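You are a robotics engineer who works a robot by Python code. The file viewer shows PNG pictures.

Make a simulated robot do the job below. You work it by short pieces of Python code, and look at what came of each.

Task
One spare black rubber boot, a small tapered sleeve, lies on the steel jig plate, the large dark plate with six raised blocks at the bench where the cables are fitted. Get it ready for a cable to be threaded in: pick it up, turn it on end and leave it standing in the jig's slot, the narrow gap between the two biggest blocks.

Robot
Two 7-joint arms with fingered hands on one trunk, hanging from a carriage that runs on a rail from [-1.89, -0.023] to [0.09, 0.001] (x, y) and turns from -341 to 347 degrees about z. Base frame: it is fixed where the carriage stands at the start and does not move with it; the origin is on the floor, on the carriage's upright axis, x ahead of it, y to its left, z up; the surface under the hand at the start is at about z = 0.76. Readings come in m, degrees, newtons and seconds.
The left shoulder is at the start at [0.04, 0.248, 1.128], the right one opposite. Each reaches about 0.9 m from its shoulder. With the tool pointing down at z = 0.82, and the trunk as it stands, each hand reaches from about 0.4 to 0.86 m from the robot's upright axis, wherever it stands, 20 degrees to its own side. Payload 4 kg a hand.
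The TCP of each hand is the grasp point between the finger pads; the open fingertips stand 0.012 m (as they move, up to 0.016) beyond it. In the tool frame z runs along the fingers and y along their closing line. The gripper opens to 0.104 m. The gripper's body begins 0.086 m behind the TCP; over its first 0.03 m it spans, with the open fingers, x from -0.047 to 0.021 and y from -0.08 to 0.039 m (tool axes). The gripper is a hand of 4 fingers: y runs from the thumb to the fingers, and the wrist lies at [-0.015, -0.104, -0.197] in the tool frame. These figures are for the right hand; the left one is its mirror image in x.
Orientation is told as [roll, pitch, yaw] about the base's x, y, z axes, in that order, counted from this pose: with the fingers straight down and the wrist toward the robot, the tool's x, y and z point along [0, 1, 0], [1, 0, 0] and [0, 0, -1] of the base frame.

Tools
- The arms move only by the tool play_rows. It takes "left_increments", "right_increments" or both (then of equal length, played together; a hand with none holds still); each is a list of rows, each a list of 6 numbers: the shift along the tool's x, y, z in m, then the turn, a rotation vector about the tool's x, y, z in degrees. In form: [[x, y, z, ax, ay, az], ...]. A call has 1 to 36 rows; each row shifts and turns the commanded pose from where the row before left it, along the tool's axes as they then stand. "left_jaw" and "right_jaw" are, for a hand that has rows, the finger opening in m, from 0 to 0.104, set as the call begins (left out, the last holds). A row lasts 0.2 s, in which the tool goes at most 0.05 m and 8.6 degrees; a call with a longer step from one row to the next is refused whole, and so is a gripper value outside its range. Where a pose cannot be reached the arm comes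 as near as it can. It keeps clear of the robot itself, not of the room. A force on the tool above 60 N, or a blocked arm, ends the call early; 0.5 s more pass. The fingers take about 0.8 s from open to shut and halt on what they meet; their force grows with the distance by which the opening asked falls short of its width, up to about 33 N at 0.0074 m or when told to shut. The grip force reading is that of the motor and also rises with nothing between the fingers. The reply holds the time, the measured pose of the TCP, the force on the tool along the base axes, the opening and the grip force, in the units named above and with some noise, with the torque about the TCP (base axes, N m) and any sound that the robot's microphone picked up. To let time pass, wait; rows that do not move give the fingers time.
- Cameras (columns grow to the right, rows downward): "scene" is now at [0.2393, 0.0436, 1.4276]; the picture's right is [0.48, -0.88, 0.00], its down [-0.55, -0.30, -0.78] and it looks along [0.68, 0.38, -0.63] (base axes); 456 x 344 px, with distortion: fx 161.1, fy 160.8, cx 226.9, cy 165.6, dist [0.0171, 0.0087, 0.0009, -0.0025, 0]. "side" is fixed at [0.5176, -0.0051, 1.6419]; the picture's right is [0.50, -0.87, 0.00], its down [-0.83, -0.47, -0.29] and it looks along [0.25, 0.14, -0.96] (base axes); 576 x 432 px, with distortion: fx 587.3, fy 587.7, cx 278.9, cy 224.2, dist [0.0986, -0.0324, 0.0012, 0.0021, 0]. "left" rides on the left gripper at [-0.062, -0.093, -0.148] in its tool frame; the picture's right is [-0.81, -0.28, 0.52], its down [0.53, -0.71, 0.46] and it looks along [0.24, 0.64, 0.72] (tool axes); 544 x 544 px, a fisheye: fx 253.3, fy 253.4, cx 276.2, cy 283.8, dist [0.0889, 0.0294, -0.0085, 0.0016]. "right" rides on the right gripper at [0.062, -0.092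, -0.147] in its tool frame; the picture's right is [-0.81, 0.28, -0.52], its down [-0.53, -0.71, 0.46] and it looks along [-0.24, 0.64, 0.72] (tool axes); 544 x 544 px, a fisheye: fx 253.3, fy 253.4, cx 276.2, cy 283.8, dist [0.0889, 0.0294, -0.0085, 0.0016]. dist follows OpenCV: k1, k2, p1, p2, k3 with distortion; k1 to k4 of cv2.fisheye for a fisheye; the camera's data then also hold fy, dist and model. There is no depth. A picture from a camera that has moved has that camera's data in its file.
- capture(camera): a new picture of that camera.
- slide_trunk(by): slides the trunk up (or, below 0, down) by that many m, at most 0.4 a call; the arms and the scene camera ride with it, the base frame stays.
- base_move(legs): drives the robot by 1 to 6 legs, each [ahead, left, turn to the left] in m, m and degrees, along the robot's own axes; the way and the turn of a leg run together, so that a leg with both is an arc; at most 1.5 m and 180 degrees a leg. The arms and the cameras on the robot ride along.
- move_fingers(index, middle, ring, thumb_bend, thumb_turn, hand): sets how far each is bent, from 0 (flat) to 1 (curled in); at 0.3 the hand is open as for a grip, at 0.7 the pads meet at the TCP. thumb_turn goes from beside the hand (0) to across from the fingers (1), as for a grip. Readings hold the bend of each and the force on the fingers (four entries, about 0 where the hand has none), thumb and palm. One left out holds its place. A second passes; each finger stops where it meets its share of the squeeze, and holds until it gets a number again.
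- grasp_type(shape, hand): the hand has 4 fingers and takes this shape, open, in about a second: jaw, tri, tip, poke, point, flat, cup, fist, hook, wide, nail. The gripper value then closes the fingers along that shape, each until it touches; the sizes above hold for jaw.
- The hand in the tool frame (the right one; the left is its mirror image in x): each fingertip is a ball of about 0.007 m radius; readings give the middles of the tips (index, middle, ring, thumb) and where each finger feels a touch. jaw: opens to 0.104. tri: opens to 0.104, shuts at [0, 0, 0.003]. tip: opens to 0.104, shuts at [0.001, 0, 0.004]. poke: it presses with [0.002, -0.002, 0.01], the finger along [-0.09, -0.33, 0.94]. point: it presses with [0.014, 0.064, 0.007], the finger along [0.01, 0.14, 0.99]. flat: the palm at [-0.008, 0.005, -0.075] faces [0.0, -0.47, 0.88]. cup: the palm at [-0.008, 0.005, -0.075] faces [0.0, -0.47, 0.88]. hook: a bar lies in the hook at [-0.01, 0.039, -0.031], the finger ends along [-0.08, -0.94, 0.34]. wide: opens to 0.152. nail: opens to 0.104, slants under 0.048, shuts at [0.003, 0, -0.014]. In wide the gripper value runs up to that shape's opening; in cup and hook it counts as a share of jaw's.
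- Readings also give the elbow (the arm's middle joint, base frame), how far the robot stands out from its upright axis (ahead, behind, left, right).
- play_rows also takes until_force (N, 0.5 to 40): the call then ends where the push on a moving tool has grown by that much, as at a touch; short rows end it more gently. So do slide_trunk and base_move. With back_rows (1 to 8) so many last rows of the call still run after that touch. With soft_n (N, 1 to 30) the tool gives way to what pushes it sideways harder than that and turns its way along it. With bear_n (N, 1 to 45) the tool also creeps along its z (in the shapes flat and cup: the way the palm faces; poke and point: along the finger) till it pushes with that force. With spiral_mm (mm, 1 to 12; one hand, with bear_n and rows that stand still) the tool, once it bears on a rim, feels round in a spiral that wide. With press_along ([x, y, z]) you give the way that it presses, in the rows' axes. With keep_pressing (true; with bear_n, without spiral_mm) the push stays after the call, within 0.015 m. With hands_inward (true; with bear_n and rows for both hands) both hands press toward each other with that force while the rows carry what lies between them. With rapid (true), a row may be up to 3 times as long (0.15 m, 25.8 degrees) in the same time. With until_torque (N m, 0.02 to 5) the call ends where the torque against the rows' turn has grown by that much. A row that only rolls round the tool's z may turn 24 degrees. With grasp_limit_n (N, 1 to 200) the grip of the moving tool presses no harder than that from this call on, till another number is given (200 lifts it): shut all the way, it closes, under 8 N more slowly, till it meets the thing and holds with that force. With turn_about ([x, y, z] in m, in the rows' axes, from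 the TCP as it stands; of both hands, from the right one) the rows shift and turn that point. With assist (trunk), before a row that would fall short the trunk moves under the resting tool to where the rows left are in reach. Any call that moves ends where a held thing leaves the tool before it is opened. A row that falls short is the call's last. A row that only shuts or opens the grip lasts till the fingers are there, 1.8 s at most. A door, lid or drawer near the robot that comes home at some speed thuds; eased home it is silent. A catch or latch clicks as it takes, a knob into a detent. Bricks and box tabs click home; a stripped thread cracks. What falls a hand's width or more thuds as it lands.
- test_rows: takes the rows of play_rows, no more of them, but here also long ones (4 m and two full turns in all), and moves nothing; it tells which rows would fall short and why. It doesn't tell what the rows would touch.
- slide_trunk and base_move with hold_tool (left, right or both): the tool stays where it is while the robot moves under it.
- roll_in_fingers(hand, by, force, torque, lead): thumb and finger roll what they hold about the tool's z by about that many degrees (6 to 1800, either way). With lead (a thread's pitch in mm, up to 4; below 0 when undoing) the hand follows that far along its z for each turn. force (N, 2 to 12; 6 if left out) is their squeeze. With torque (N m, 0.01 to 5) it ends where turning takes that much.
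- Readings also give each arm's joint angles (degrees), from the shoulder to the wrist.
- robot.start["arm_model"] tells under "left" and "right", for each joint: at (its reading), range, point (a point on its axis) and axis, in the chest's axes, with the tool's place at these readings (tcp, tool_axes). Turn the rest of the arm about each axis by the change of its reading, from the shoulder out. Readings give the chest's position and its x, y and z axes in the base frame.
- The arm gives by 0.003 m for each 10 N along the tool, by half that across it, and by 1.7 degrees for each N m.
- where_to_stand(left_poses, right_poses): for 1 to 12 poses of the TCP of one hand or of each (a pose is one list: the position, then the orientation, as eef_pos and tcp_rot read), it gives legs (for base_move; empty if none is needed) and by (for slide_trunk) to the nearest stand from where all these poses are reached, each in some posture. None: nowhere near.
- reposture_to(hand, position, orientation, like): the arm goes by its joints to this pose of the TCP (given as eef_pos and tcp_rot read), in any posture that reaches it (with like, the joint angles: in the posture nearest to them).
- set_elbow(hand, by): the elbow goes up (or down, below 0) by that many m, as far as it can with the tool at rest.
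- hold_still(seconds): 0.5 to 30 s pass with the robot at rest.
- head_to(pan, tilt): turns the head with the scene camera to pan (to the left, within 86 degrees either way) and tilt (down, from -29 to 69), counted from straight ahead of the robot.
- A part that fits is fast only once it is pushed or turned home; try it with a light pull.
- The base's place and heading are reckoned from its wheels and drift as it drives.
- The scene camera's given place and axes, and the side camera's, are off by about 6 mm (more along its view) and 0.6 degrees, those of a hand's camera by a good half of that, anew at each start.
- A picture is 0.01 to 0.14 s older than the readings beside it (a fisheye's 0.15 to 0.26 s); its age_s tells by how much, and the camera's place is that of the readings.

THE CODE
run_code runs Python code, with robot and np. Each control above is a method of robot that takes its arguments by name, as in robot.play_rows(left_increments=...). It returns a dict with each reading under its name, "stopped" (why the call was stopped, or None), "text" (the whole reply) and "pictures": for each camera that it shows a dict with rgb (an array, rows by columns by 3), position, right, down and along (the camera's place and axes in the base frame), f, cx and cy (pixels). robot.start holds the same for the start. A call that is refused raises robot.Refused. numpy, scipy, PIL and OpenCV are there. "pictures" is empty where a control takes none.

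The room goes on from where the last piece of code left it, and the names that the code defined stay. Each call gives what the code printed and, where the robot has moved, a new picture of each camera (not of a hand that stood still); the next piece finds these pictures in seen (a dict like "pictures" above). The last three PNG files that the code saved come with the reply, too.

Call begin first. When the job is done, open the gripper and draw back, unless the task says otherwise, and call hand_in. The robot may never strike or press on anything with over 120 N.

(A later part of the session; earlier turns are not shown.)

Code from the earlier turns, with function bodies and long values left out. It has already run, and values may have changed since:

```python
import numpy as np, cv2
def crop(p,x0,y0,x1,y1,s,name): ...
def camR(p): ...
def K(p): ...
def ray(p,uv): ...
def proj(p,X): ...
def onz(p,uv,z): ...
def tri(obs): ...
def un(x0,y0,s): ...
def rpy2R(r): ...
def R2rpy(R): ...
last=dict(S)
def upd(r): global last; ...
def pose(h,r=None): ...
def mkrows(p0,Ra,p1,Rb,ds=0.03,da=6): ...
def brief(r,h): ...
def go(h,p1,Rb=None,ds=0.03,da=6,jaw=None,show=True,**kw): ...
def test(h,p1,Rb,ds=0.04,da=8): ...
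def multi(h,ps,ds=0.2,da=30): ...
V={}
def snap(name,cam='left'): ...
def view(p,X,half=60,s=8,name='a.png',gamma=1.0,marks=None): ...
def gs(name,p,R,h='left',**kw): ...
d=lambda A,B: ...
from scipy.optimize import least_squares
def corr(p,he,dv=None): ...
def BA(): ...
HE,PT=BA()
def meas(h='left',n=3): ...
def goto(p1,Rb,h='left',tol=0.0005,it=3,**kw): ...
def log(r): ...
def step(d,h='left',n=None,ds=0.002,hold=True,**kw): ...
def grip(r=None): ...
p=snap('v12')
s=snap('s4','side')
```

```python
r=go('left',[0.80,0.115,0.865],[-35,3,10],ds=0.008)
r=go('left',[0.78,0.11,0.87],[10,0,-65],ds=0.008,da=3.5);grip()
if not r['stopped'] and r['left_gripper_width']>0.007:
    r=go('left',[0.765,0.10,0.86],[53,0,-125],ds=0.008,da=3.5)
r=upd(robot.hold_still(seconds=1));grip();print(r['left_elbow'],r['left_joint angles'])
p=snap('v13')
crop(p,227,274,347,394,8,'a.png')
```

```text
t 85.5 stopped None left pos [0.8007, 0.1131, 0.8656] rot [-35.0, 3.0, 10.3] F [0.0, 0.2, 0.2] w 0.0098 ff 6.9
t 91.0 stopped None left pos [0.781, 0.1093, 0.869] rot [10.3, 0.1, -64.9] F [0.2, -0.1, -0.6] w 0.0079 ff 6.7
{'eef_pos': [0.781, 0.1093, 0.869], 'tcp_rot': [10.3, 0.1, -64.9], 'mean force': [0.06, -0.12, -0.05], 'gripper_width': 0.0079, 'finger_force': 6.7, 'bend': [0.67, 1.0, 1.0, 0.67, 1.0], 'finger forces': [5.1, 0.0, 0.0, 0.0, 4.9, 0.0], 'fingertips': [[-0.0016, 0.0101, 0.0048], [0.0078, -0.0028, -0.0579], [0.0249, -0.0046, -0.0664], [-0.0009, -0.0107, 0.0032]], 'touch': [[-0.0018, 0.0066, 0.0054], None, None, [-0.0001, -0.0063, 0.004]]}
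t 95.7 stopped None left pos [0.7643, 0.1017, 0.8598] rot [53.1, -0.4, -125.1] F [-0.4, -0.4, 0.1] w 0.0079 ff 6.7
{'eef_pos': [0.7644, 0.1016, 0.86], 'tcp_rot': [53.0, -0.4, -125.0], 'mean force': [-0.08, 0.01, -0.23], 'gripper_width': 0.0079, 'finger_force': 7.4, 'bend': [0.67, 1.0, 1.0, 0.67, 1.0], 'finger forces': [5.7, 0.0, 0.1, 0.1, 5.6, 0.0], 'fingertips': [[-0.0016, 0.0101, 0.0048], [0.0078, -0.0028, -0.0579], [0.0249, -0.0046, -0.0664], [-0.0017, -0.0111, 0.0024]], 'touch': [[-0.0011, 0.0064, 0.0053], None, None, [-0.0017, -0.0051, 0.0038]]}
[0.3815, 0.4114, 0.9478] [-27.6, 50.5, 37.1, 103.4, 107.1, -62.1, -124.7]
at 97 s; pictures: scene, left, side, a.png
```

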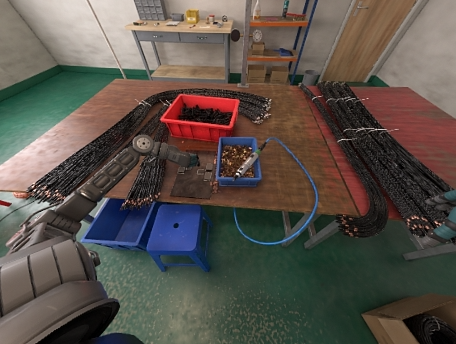

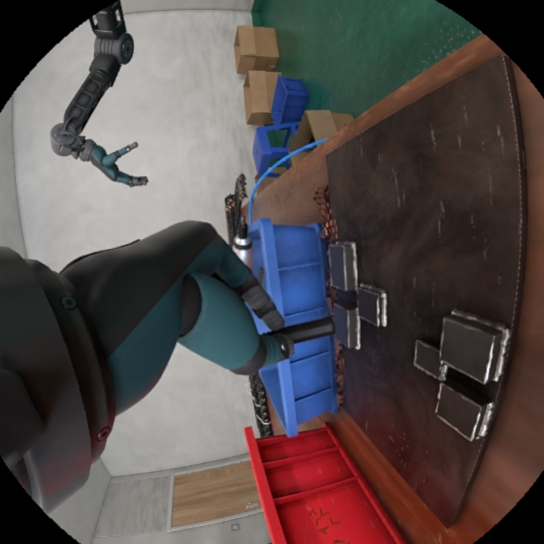

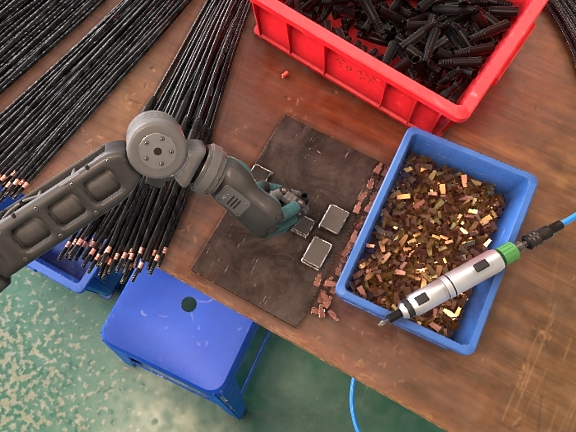

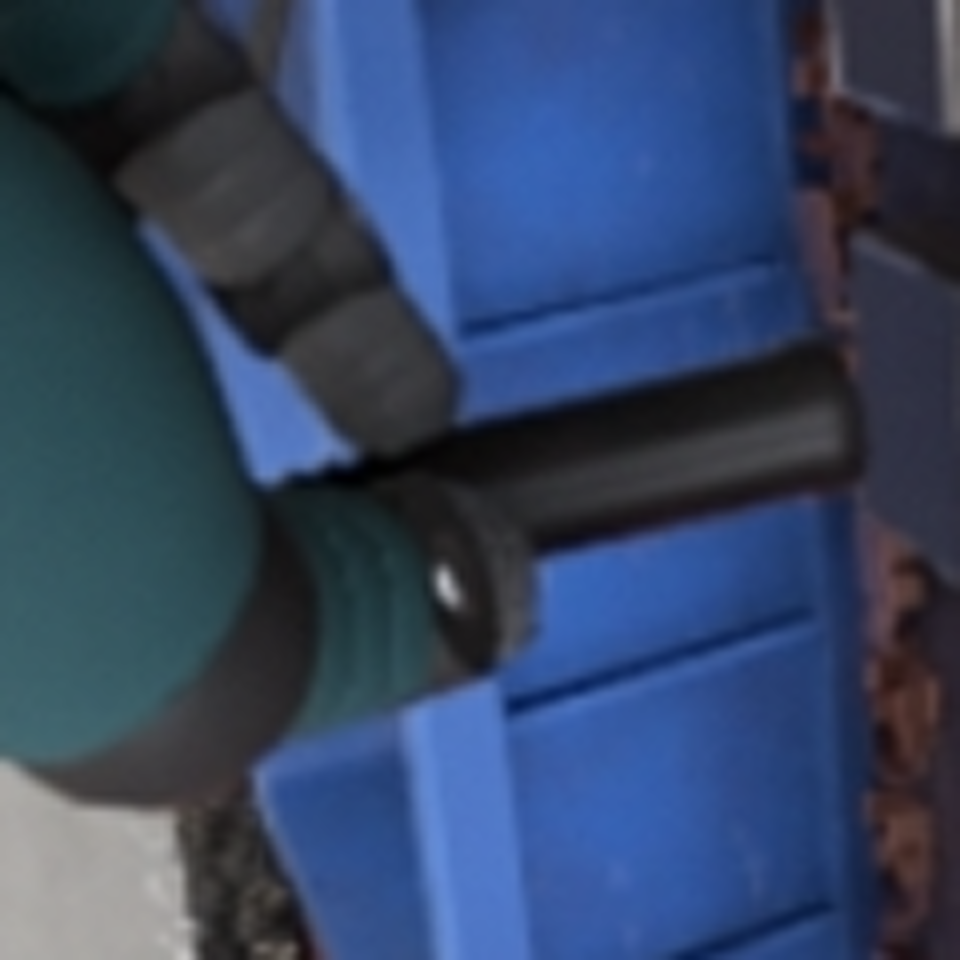

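```python
r=upd(robot.grasp_type(shape='fist',hand='right'))
print(multi('right',[([0.48,-0.25,1.02],[0,0,-25]),([0.55,-0.03,0.85],[0,-10,-15])],0.05,8))
```

```text
6 12 every row is in reach
right fingertips at the last pose, as now bent (base frame): [[0.537, -0.021, 0.904], [0.532, -0.036, 0.899], [0.525, -0.049, 0.904], [0.573, -0.013, 0.873]]
at 98 s; pictures: scene, right, left, side
```

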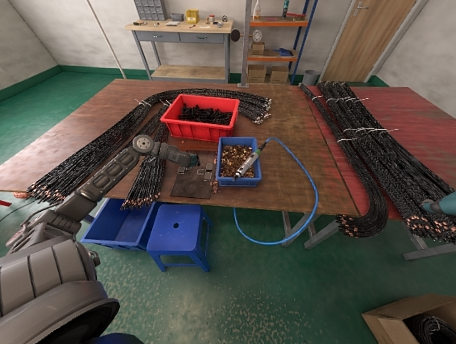

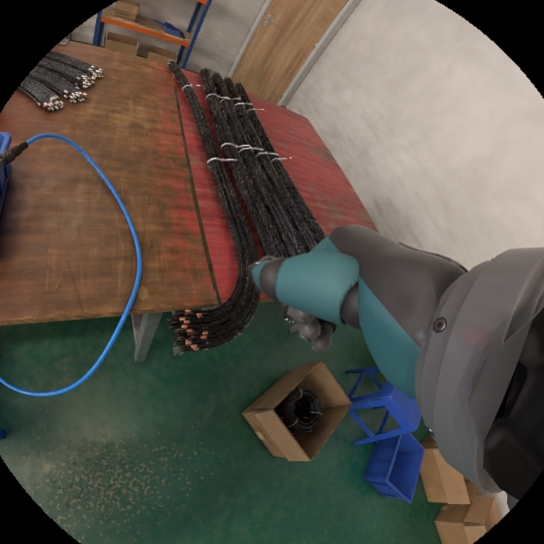

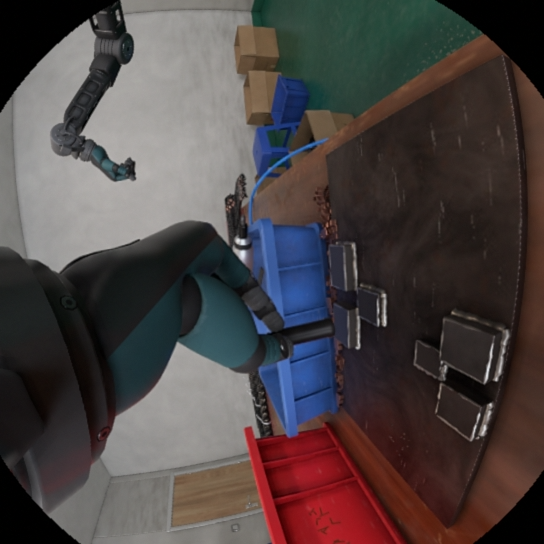

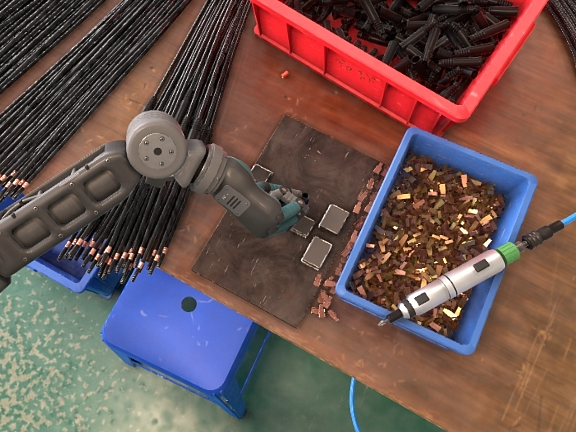

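```python
r=go('right',[0.48,-0.25,1.02],[0,0,-25],ds=0.025)
r=go('right',[0.55,-0.03,0.85],[0,-10,-15],ds=0.02,until_force=6)
r=upd(robot.hold_still(seconds=1));grip();print(r['right_elbow'],r['right_joint angles'],r['chest position'])
p=snap('r1','right');print(p['position'])
view(p,[0.765,0.08,0.82],60,8,'a.png',0.6,marks=list(PT.values()))
```

```text
t 101.1 stopped None right pos [0.4801, -0.2497, 1.0192] rot [-0.2, -0.1, -25.0] F [-0.9, -0.1, 0.3] w 0.0 ff 0.0
t 103.5 stopped stopped in row 3 (left hand): the held thing left the tool; the commanded pose is now the measured one right pos [0.492, -0.2174, 0.9952] rot [0.2, -1.9, -23.4] F [-0.4, 0.3, 0.2] w 0.0 ff 0.1
{'eef_pos': [0.7644, 0.1016, 0.86], 'tcp_rot': [53.1, -0.4, -125.0], 'mean force': [0.1, -0.13, -0.09], 'gripper_width': 0.0, 'finger_force': 7.3, 'bend': [0.7, 1.0, 1.0, 0.7, 1.0], 'finger forces': [0.0, 0.0, 0.1, 0.0, 0.0, 0.1], 'fingertips': [[-0.002, 0.0056, 0.004], [0.0081, -0.0021, -0.0581], [0.025, -0.0048, -0.0652], [0.0004, -0.005, 0.0028]], 'touch': [[-0.0005, 0.0045, 0.0052], None, None, [0.0005, -0.0066, 0.0046]]}
[0.1728, -0.4588, 1.1104] [85.7, 14.1, -76.6, 111.1, -127.7, 94.2, -105.2] [0.0817, 0.0005, 1.127]
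[ 0.4258 -0.1217  1.1395]
a.png crop 0 111 8
at 105 s; pictures: scene, right, left, side, a.png
```

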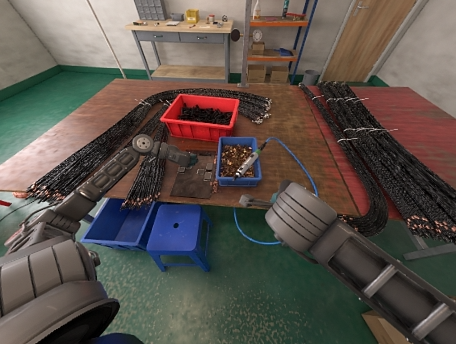

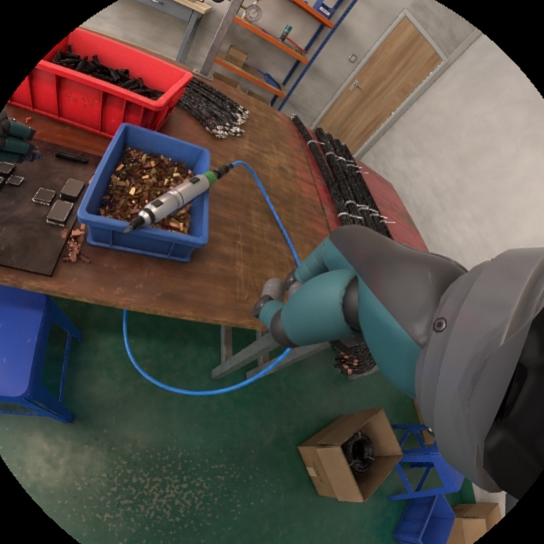

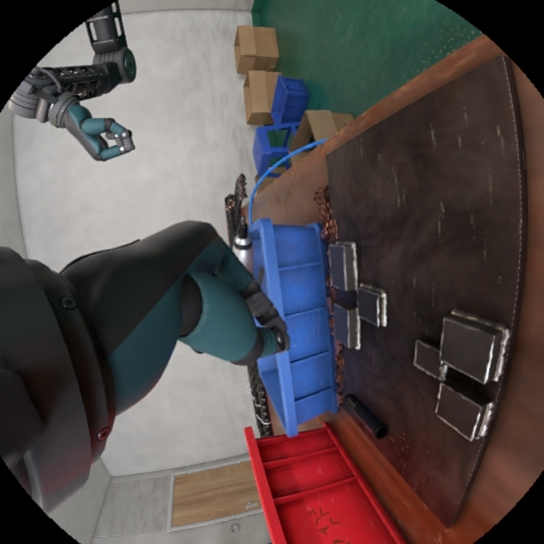

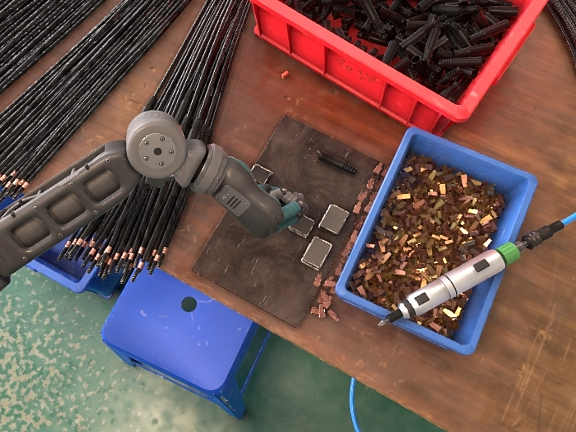

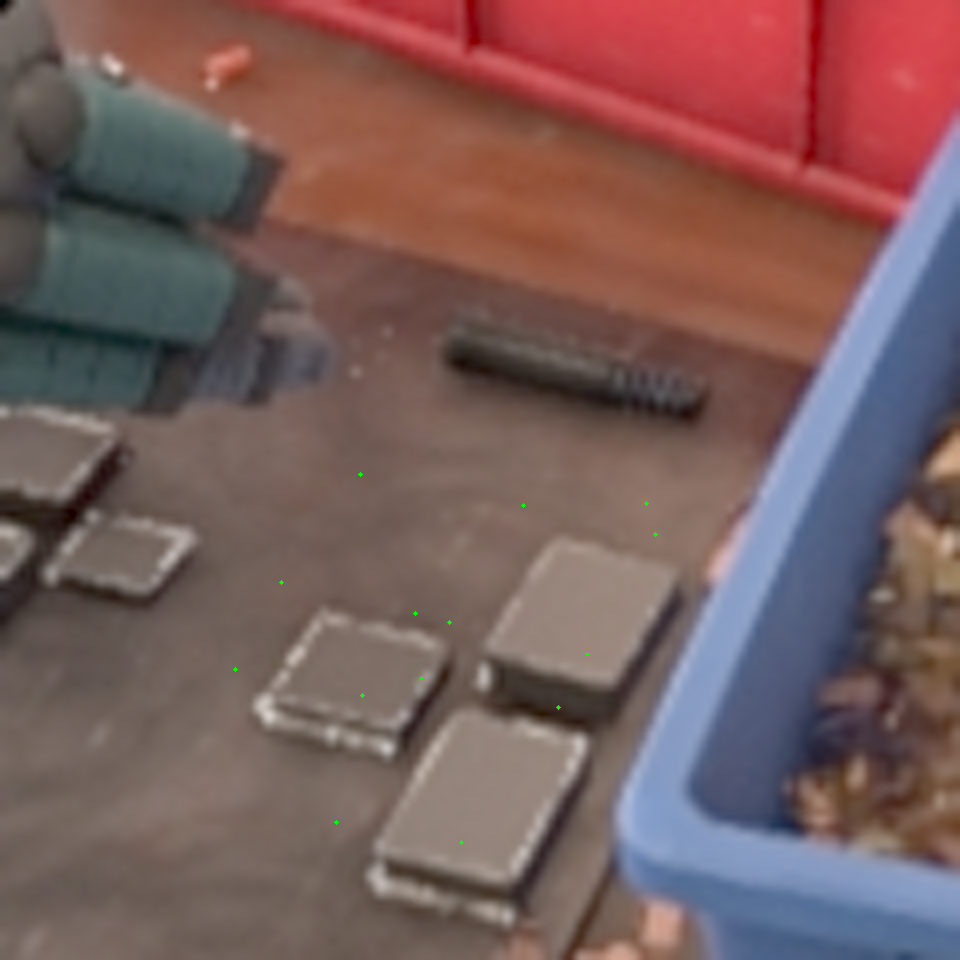

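```python
last.pop('left_touch',None)
def upd(r):
    global last
    last={**last,'left_touch':None,**r}; return r
r=go('right',[0.55,-0.03,0.85],[0,-10,-15],ds=0.02,until_force=6)
r=go('left',[0.78,0.12,0.89],[10,0,-65],jaw=0.03)
p=gs('w1',[0.85,0.14,0.86],[0,0,-10])
view(corr(p,HE),[0.87,0.09,0.775],60,8,'a.png',0.6,marks=list(PT.values()))
p=snap('r1','right');print(p['position'])
view(p,[0.79,0.07,0.78],60,8,'b.png',0.6,marks=list(PT.values()))
```

```text
t 115.0 stopped None right pos [0.549, -0.0311, 0.8519] rot [0.0, -9.7, -15.3] F [-0.1, 0.3, -0.7] w 0.0 ff 0.1
t 118.0 stopped None left pos [0.7802, 0.1192, 0.8901] rot [10.0, -0.1, -64.7] F [0.4, 1.1, 0.0] w 0.0268 ff 0.0
t 120.4 stopped None left pos [0.8517, 0.1414, 0.859] rot [0.4, 0.0, -10.4] F [-0.1, 0.8, -0.1] w 0.0268 ff 0.0
   elbow [0.4926, 0.4059, 1.1068] [-32.4, 86.7, 24.2, 98.9, 59.5, -54.2, 46.6]
a.png crop 289 251 8
[0.4539 0.0585 0.9813]
b.png crop 123 127 8
at 121 s; pictures: scene, right, left, side, a.png, b.png
```

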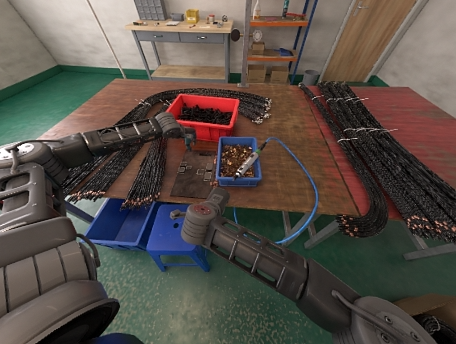

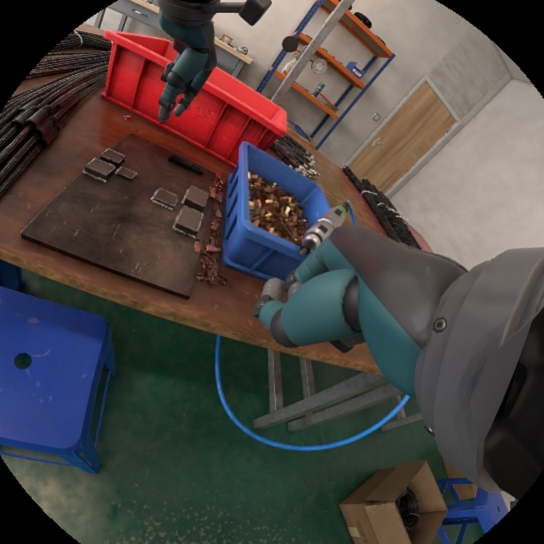

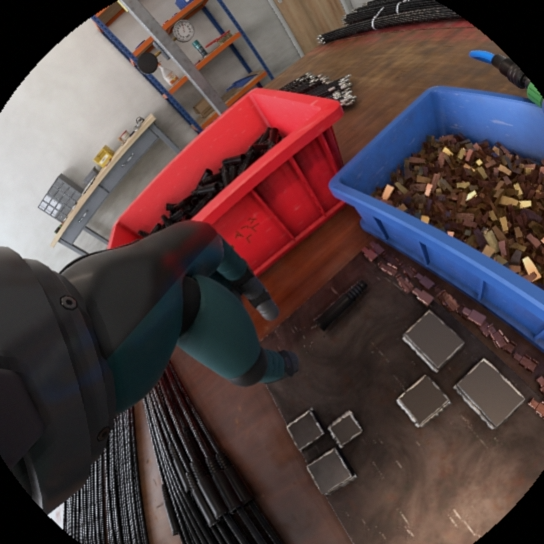

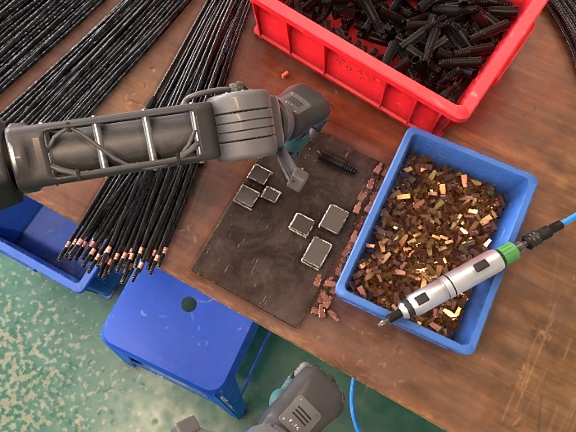

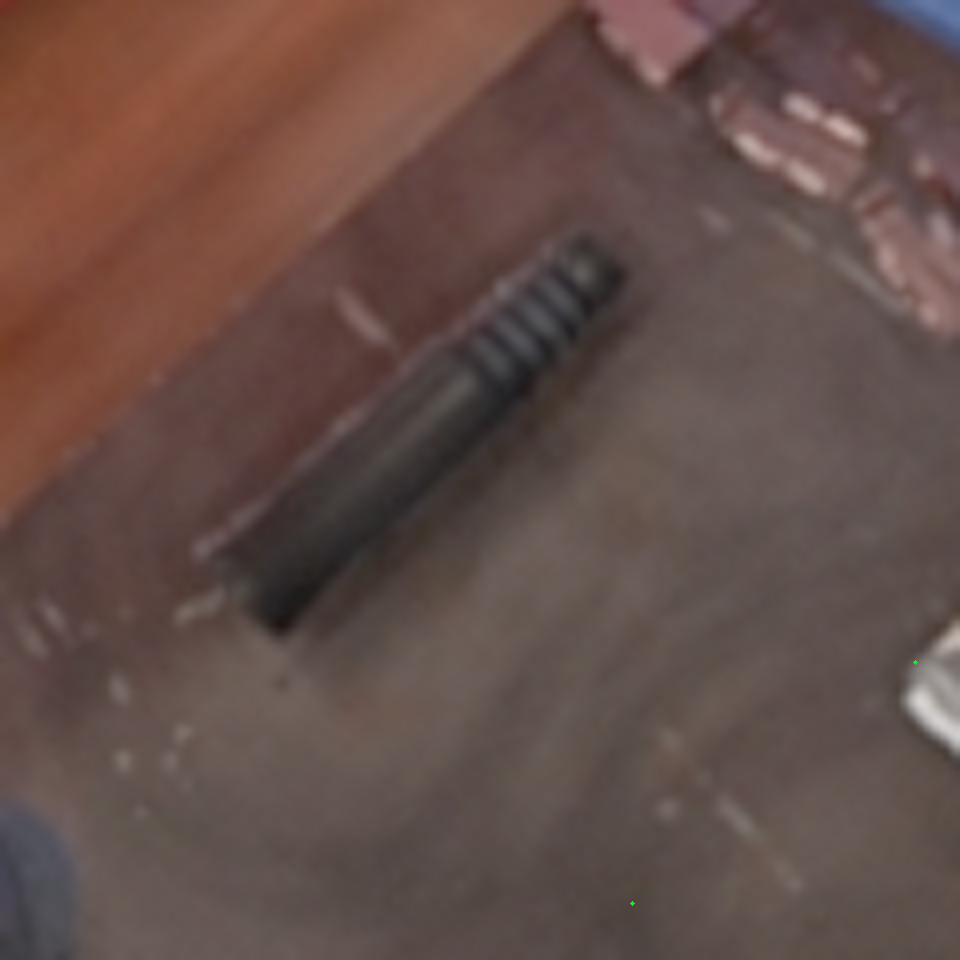

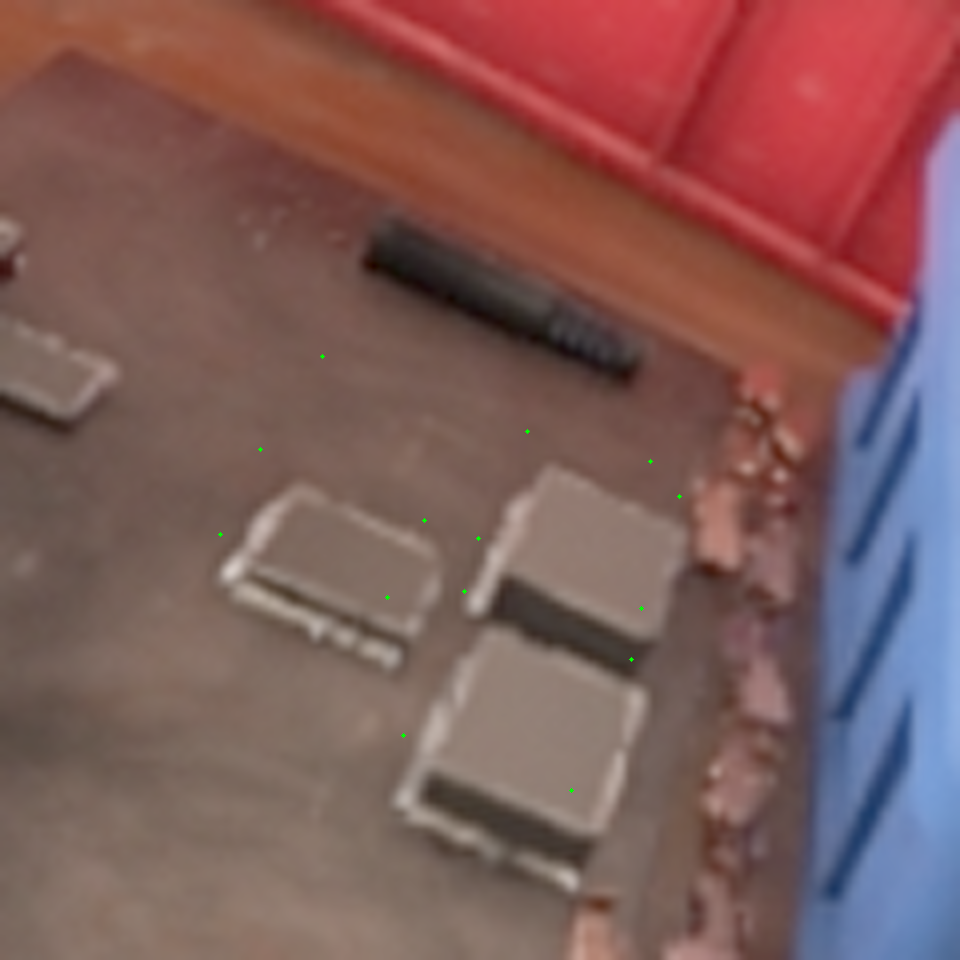

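```python
ZP=0.768
f=un(289,251,8);q=corr(V['w1'],HE)
bk=onz(q,f(243,597),ZP+0.008);bn=onz(q,f(603,252),ZP+0.0057);print('thick',bk,'thin',bn,np.linalg.norm(bk-bn))
print('dia',np.linalg.norm(onz(q,f(200,550),ZP+0.008)-onz(q,f(283,637),ZP+0.008)))
print('rim far corner',tri([(corr(V[n],HE),uv) for n,uv in [('v1',(371,185)),('v2',(361,234)),('v8',(335,172)),('w1',(329,184)),('v7',(331,189))]]))
print('rim near corner',tri([(corr(V[n],HE),uv) for n,uv in [('v3b',(461,230)),('v7',(494,522)),('v12',(492,519))]]))
def fitcam(p,f,o,sp=0.004,sr=0.015):
    ns=list(o)
    def res(x): return np.r_[((proj(corr(p,x),[PT[n] for n in ns])-np.array([f(*o[n]) for n in ns]))/0.5).ravel(),x[:3]/sp,x[3:]/sr]
    s=least_squares(res,np.zeros(6),x_scale=0.001,loss='soft_l1');print('fit',s.x[:3],np.degrees(s.x[3:]),'rms px',np.sqrt(np.mean(s.fun[:-6]**2))*0.5);return s.x
HR=fitcam(V['r1'],un(123,127,8),dict(B1fL=(551,464),B1fR=(695,526),B1nR=(660,640),B1nL=(503,573),B2fL=(487,630),B2fR=(648,690),B3fL=(298,483),B3fR=(443,552),B3nR=(415,635),B3nL=(250,563),B2nL=(425,770)))
qr=corr(V['r1'],HR);fr=un(123,127,8)
print(tri([(q,f(243,597)),(qr,fr(375,238))]),tri([(q,f(603,252)),(qr,fr(637,362))]))
view(q,[0.79,0.06,0.78],70,7,'a.png',0.7,marks=list(PT.values()))
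```

```text
thick [0.8793 0.1227 0.776 ] thin [0.8844 0.0578 0.7737] 0.0650923802755614
dia 0.018070820764732876
rim far corner (array([0.9641, 0.0157, 0.836 ]), [0.002, 0.0019, 0.0016, 0.0019, 0.0017])
rim near corner (array([ 0.6823, -0.0028,  0.8356]), [0.0037, 0.0011, 0.0026])
fit [ 0.0014 -0.0028 -0.0072] [ 0.2811 -0.3088 -0.4476] rms px 0.419391216866066
(array([0.8808, 0.123 , 0.7733]), [0.0, 0.0]) (array([0.8842, 0.059 , 0.7735]), [0.0013, 0.0013])
a.png crop 359 279 7
at 121 s; pictures: a.png
```

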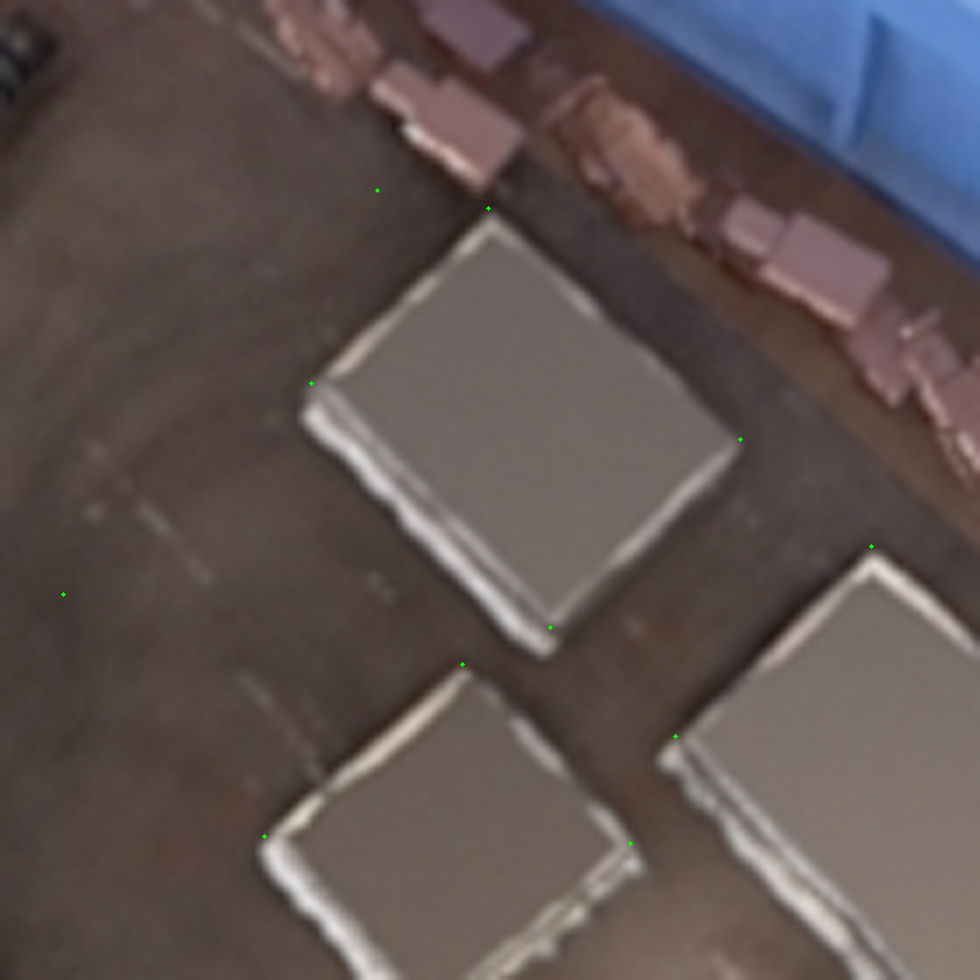

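```python
print(multi('left',[([0.882,0.093,0.80],[0,0,4]),([0.882,0.093,0.778],[0,0,4]),([0.882,0.10,0.82],[0,0,4]),([0.78,0.125,0.82],[0,0,-80]),([0.70,0.125,0.81],[0,0,-170]),([0.70,0.125,0.778],[0,0,-170]),([0.70,0.125,0.83],[0,0,-170]),([0.70,0.125,0.83],[0,0,-80]),([0.70,0.13,0.80],[-22,0,10]),([0.70,0.13,0.778],[-22,0,10])],0.1,25))
print(multi('left',[([0.70,0.13,0.85],[-22,0,10]),([0.75,0.11,0.86],[20,0,-60]),([0.765,0.06,0.84],[68,0,-125]),([0.765,0.05,0.805],[68,0,-125])],0.1,25))
```

```text
1 2 3 7 11 12 13 17 21 22 every row is in reach
left fingertips at the last pose, as now bent (base frame): [[0.721, 0.13, 0.776], [0.691, 0.152, 0.82], [0.685, 0.17, 0.822], [0.677, 0.122, 0.777]]
2 6 10 11 every row is in reach
left fingertips at the last pose, as now bent (base frame): [[0.755, 0.028, 0.806], [0.734, 0.075, 0.832], [0.734, 0.078, 0.851], [0.78, 0.065, 0.806]]
at 121 s; pictures: scene, side
```

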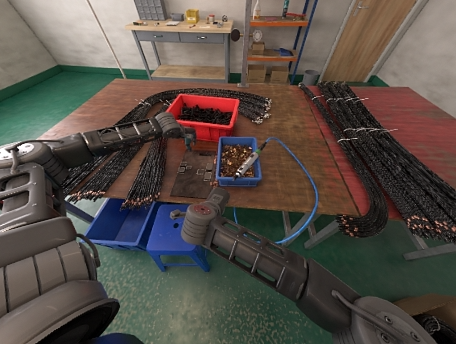

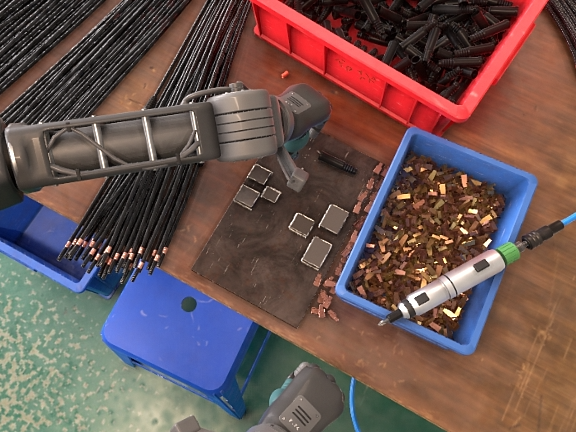

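```python
def goto(p1,Rb,h='left',tol=0.0009,it=2,**kw):
    Rb=np.array(Rb,float);p1=np.array(p1,float)
    if Rb.shape==(3,):Rb=rpy2R(Rb)
    r=go(h,p1,Rb,show=False,**kw)
    if r['stopped']: print('STOP',r['stopped']);return r
    r=upd(robot.hold_still(seconds=0.5))
    for i in range(it):
        p,R=pose(h)
        if np.linalg.norm(p-p1)<tol:break
        r=go(h,p+0.55*(p1-p),Rb,show=False,ds=0.0007);r=upd(robot.hold_still(seconds=0.5))
    print('t',r['clock'],'at',np.array(last[h+'_eef_pos']),np.array(last[h+'_tcp_rot']),'F',last.get(h+'_mean force'),'elbow',last[h+'_elbow'],'w',last[h+'_gripper_width'])
    return r
goto([0.882,0.093,0.80],[0,1,4],ds=0.012)
p=snap('w2');q=corr(p,HE)
f=view(q,[0.882,0.09,0.78],60,8,'a.png',0.6,marks=[bk,bn,(bk+bn)/2]+list(PT.values()))
```

```text
t 126.2 at [0.8825 0.0919 0.8006] [0.1 0.7 4. ] F [-0.24, -0.08, 0.22] elbow [0.5612, 0.2982, 1.1937] w 0.0268
a.png crop 232 280 8
at 126 s; pictures: scene, left, side, a.png
```

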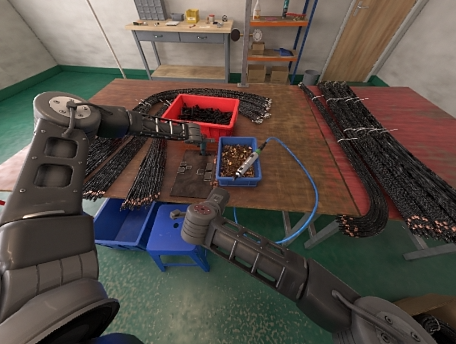

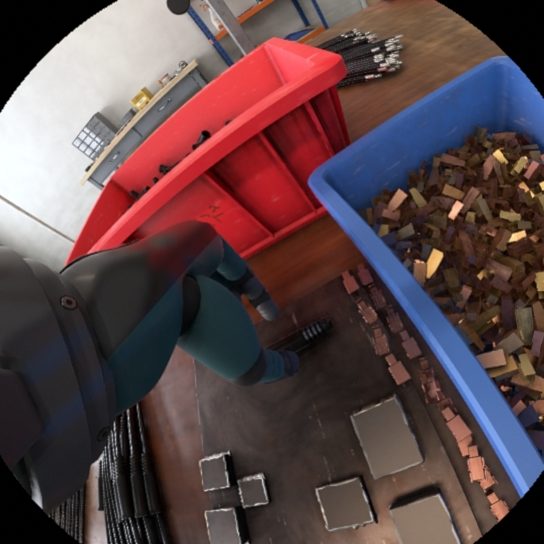

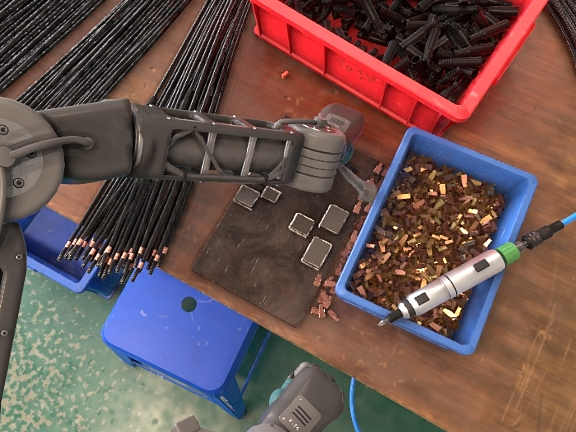

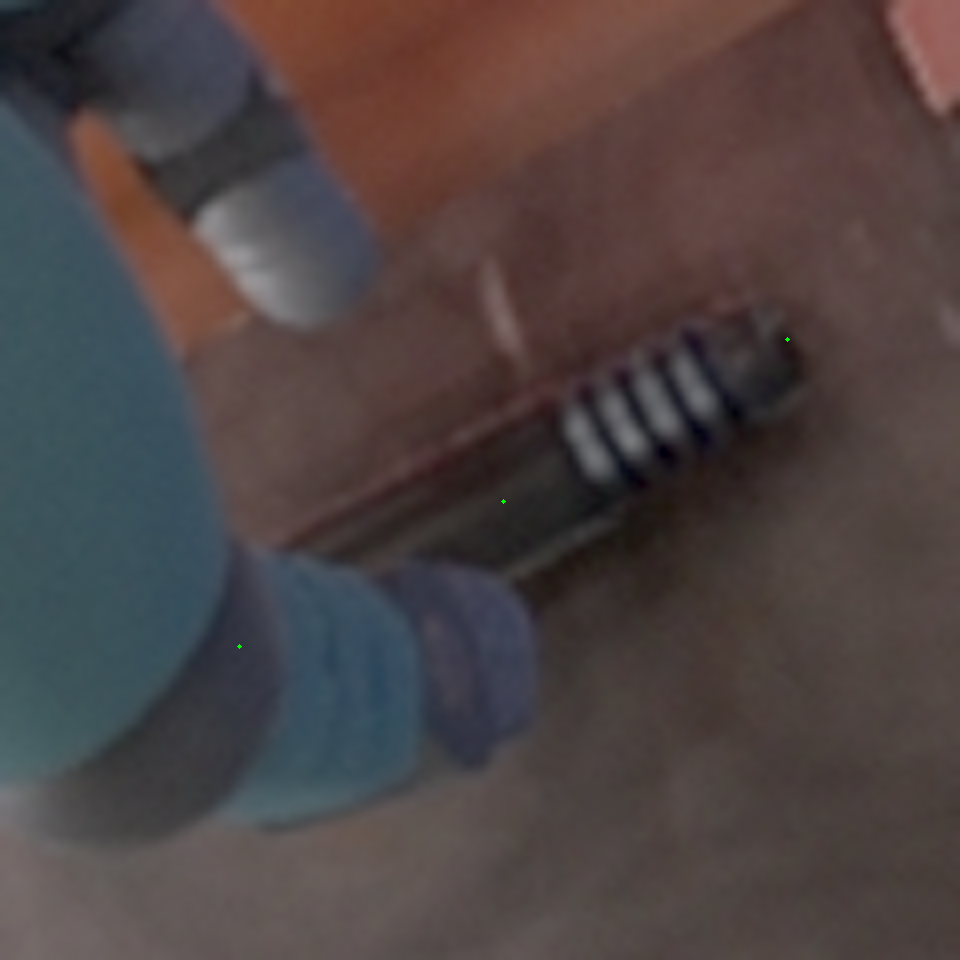

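```python
r=step([-0.0005,0.0005,-0.014],until_force=2.5)
r=step([0,0,-0.012],ds=0.0008,until_force=2.0)
def tw(r=None):
    r=r or last;p,R=pose('left',r)
    print('  touches world',[np.round(p+R@np.array(t),4).tolist() for t in (r.get('left_touch') or []) if t is not None])
tw()
r=upd(robot.play_rows(left_increments=[[0]*6]*4,left_jaw=0.0,grasp_limit_n=5))
r=upd(robot.hold_still(seconds=0.8));grip();tw()
p=snap('w3');crop(p,227,274,347,394,8,'a.png')
```

```text
stop: None | pos [0.8824, 0.0927, 0.7873] [0.2, 0.7, 4.1] F [-0.17, 0.01, 0.24] w 0.0268 ff [0.0, 0.0, 0.0, 0.0, 0.1, 0.1] None
stop: stopped in row 9 (left hand): the force on the tool changed by as much as was asked; the commanded pose now lies on the row's line, as far along as the tool got | pos [0.8819, 0.093, 0.7802] [0.0, 0.8, 4.0] F [-0.2, 0.07, 0.58] w 0.0313 ff [0.1, 0.0, 0.1, 0.0, 0.0, 0.0] None
  touches world []
{'eef_pos': [0.8821, 0.0929, 0.7806], 'tcp_rot': [0.2, 0.6, 4.0], 'mean force': [-0.29, -0.11, 0.7], 'gripper_width': 0.0079, 'finger_force': 4.6, 'bend': [0.64, 0.99, 1.0, 0.67, 1.0], 'finger forces': [6.1, 0.0, 0.0, 0.0, 5.4, 0.0], 'fingertips': [[-0.0007, 0.0132, 0.0027], [0.0084, -0.002, -0.0568], [0.025, -0.0048, -0.0637], [-0.0001, -0.0123, 0.0028]], 'touch': [[-0.0011, 0.0096, 0.0049], None, None, [0.0005, -0.0056, 0.0038]]}
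  touches world [[0.8917, 0.0925, 0.7756], [0.8764, 0.093, 0.7769]]
at 134 s; pictures: scene, left, side, a.png
```

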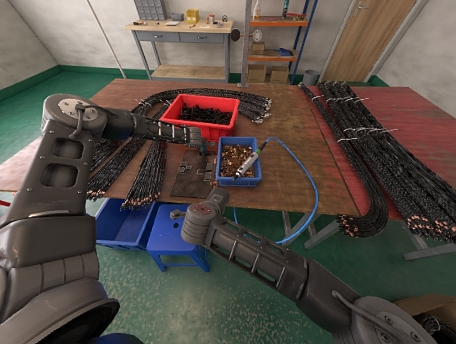

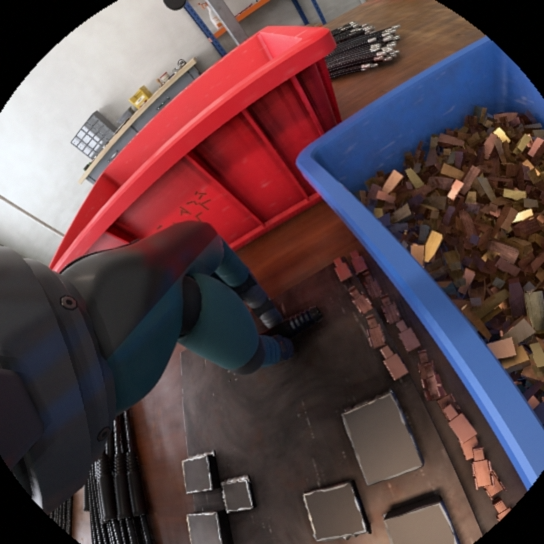

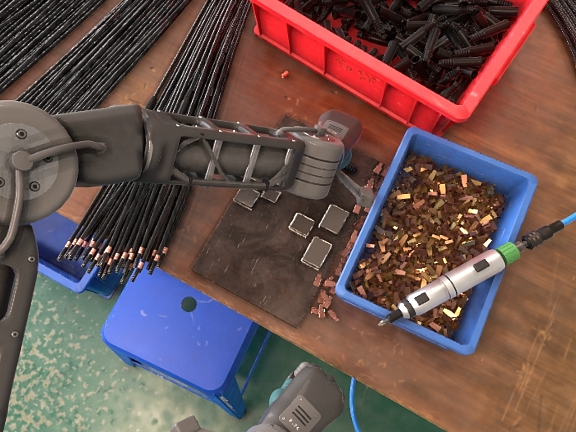

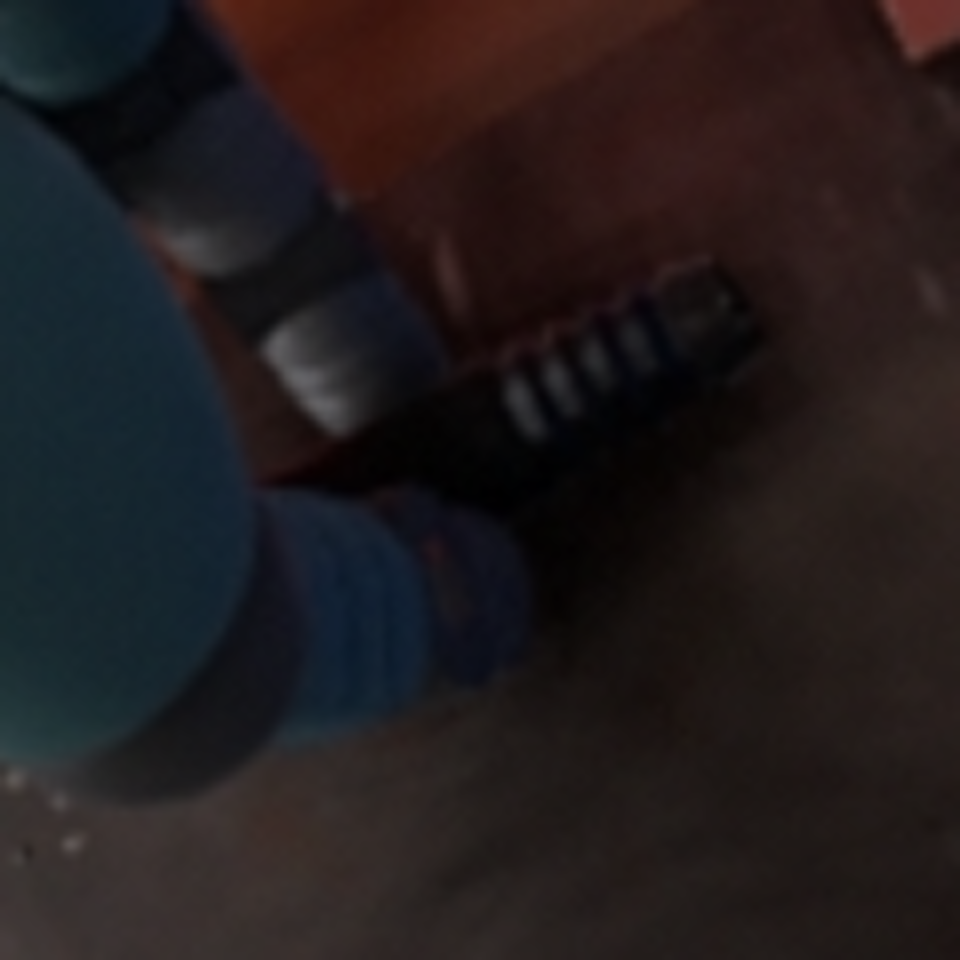

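```python
def held(): 
    ff=last['left_finger forces'];t=last.get('left_touch')
    print('   t',last['clock'],'ff',ff,'touch',t);return ff[0]>1.5 and ff[4]>1.5
r=step([0,0.003,0.028],ds=0.003);ok=held()
if ok:
    r=go('left',[0.79,0.125,0.812],[0,0.7,-80],ds=0.01,da=5);ok=held() and not r['stopped']
if ok:
    r=go('left',[0.697,0.125,0.795],[0,0.7,-170],ds=0.01,da=5);ok=held() and not r['stopped']
print(r['left_elbow'],r['left_joint angles'])
p=snap('w4');crop(p,227,274,347,394,8,'a.png')
```

```text
stop: None | pos [0.8816, 0.0964, 0.8096] [0.2, 0.6, 4.1] F [-0.54, -0.11, 0.17] w 0.0079 ff [5.1, 0.0, 0.1, 0.0, 5.3, 0.1] [[0.0001, 0.0078, 0.004], None, None, [-0.0002, -0.0062, 0.0038]]
   t 137.2 ff [5.1, 0.0, 0.1, 0.0, 5.3, 0.1] touch [[0.0001, 0.0078, 0.004], None, None, [-0.0002, -0.0062, 0.0038]]
t 141.1 stopped None left pos [0.79, 0.1235, 0.8116] rot [-0.6, 0.5, -80.5] F [-0.4, 0.2, -0.8] w 0.009 ff 5.5
   t 141.1 ff [5.7, 0.0, 0.1, 0.0, 5.8, 0.0] touch [[-0.0001, 0.0089, 0.0032], None, None, [-0.0008, -0.006, 0.0032]]
t 145.2 stopped None left pos [0.6964, 0.125, 0.7938] rot [0.0, 0.8, -169.8] F [-0.1, 0.2, 0.3] w 0.0077 ff 4.8
   t 145.2 ff [5.2, 0.1, 0.0, 0.0, 5.2, 0.0] touch [[0.0003, 0.0084, 0.0034], None, None, [0.0005, -0.0057, 0.0029]]
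[0.5586, 0.3092, 1.1731] [-58.1, 113.5, 24.1, 82.7, 137.9, -82.0, -137.8]
at 145 s; pictures: scene, left, side, a.png
```

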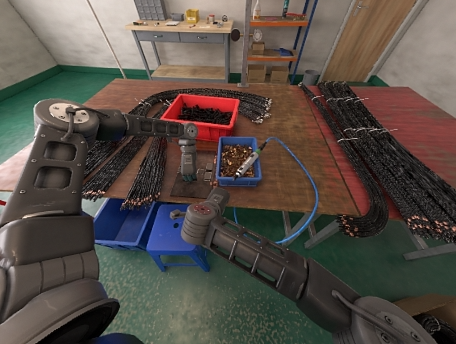

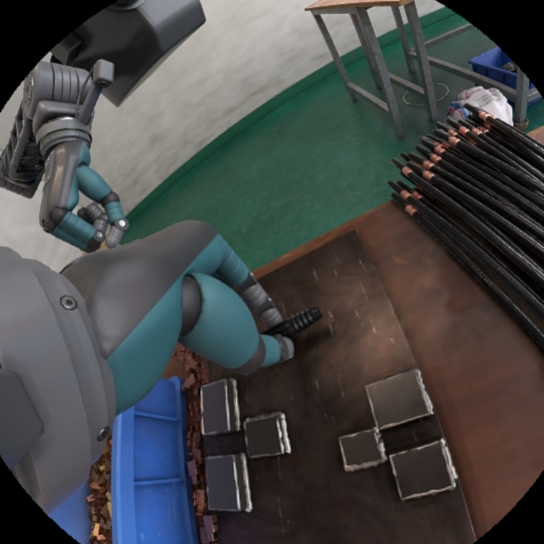

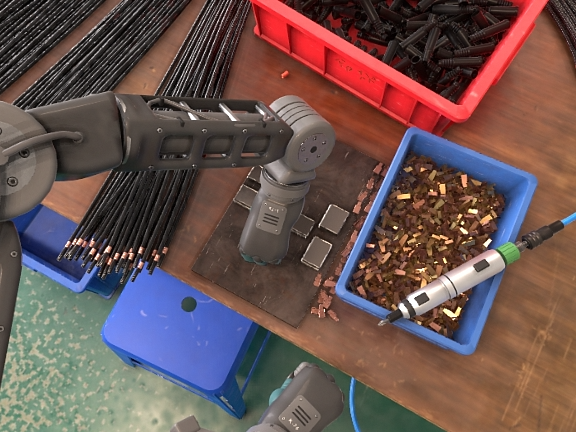

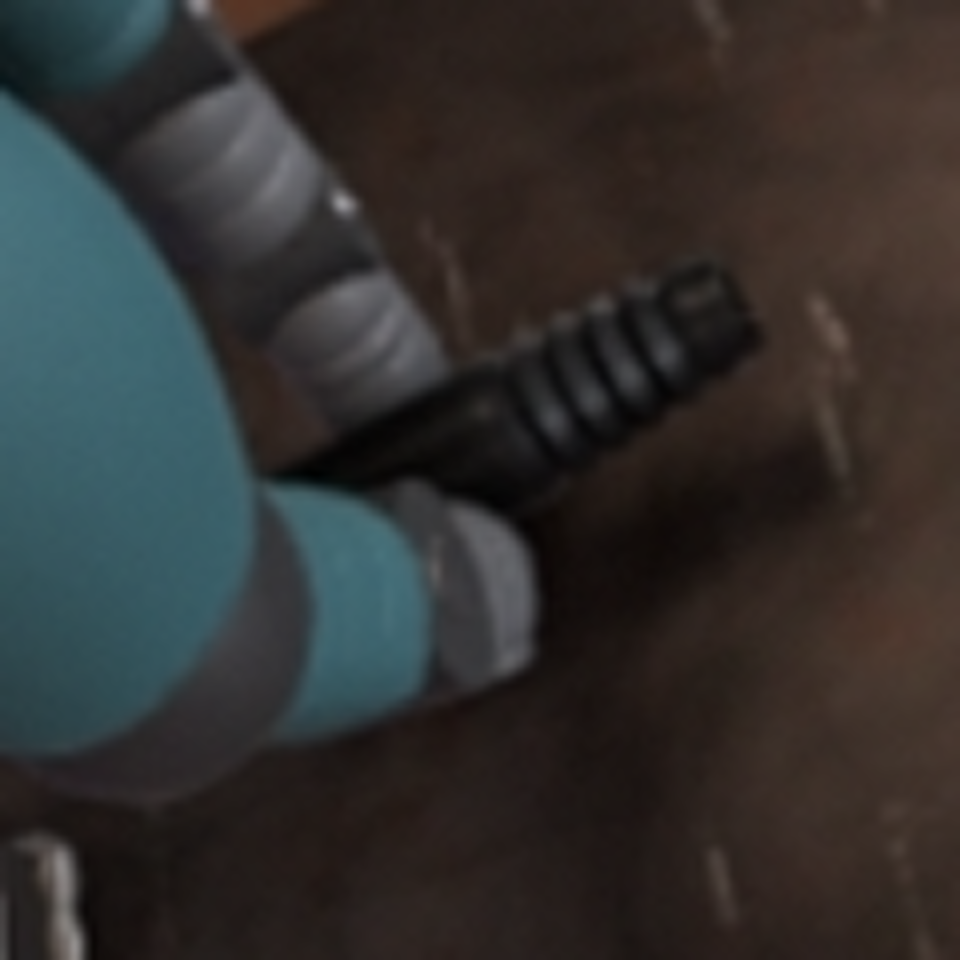

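```python
r=step([0,0,-0.018],ds=0.0008,until_force=1.8);tw()
for j in (0.013,0.018,0.028):
    r=upd(robot.play_rows(left_increments=[[0]*6]*3,left_jaw=j));print(j,r['left_gripper_width'],r['left_finger forces'],r['left_fingertips'][0],r['left_fingertips'][3],r['left_eef_pos'])
r=step([0,0,0.05],ds=0.004)
p=snap('w5')
view(corr(p,HE),[0.697,0.125,0.776],60,8,'a.png',0.7)
```

```text
stop: stopped in row 21 (left hand): the force on the tool changed by as much as was asked; the commanded pose now lies on the row's line, as far along as the tool got | pos [0.6975, 0.1269, 0.7811] [-0.1, 0.9, -169.8] F [0.3, 0.28, 0.03] w 0.0076 ff [5.4, 0.0, 0.0, 0.0, 5.4, 0.1] [[0.0001, 0.0084, 0.0034], None, None, [-0.0001, -0.0056, 0.0028]]
  touches world [[0.6893, 0.1253, 0.7776], [0.703, 0.128, 0.7784]]
0.013 0.0122 [0.3, 0.0, 0.0, 0.0, 0.1, 0.0] [0.0001, 0.0145, 0.0034] [0.0003, -0.014, 0.003] [0.6976, 0.1269, 0.7812]
0.018 0.018 [0.6, 0.0, 0.1, 0.0, 0.0, 0.0] [0.0008, 0.0188, 0.0044] [0.0002, -0.0171, 0.0032] [0.6976, 0.1269, 0.7812]
0.028 0.0261 [0.4, 0.0, 0.0, 0.1, 0.1, 0.0] [0.0004, 0.0222, 0.0043] [-0.0002, -0.0223, 0.0023] [0.6975, 0.1269, 0.7811]
stop: None | pos [0.699, 0.1269, 0.83] [-0.1, 0.9, -169.8] F [-0.2, -0.1, -0.29] w 0.0261 ff [0.0, 0.0, 0.1, 0.1, 0.0, 0.0] None
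a.png crop 244 290 8
at 158 s; pictures: scene, left, side, a.png
```

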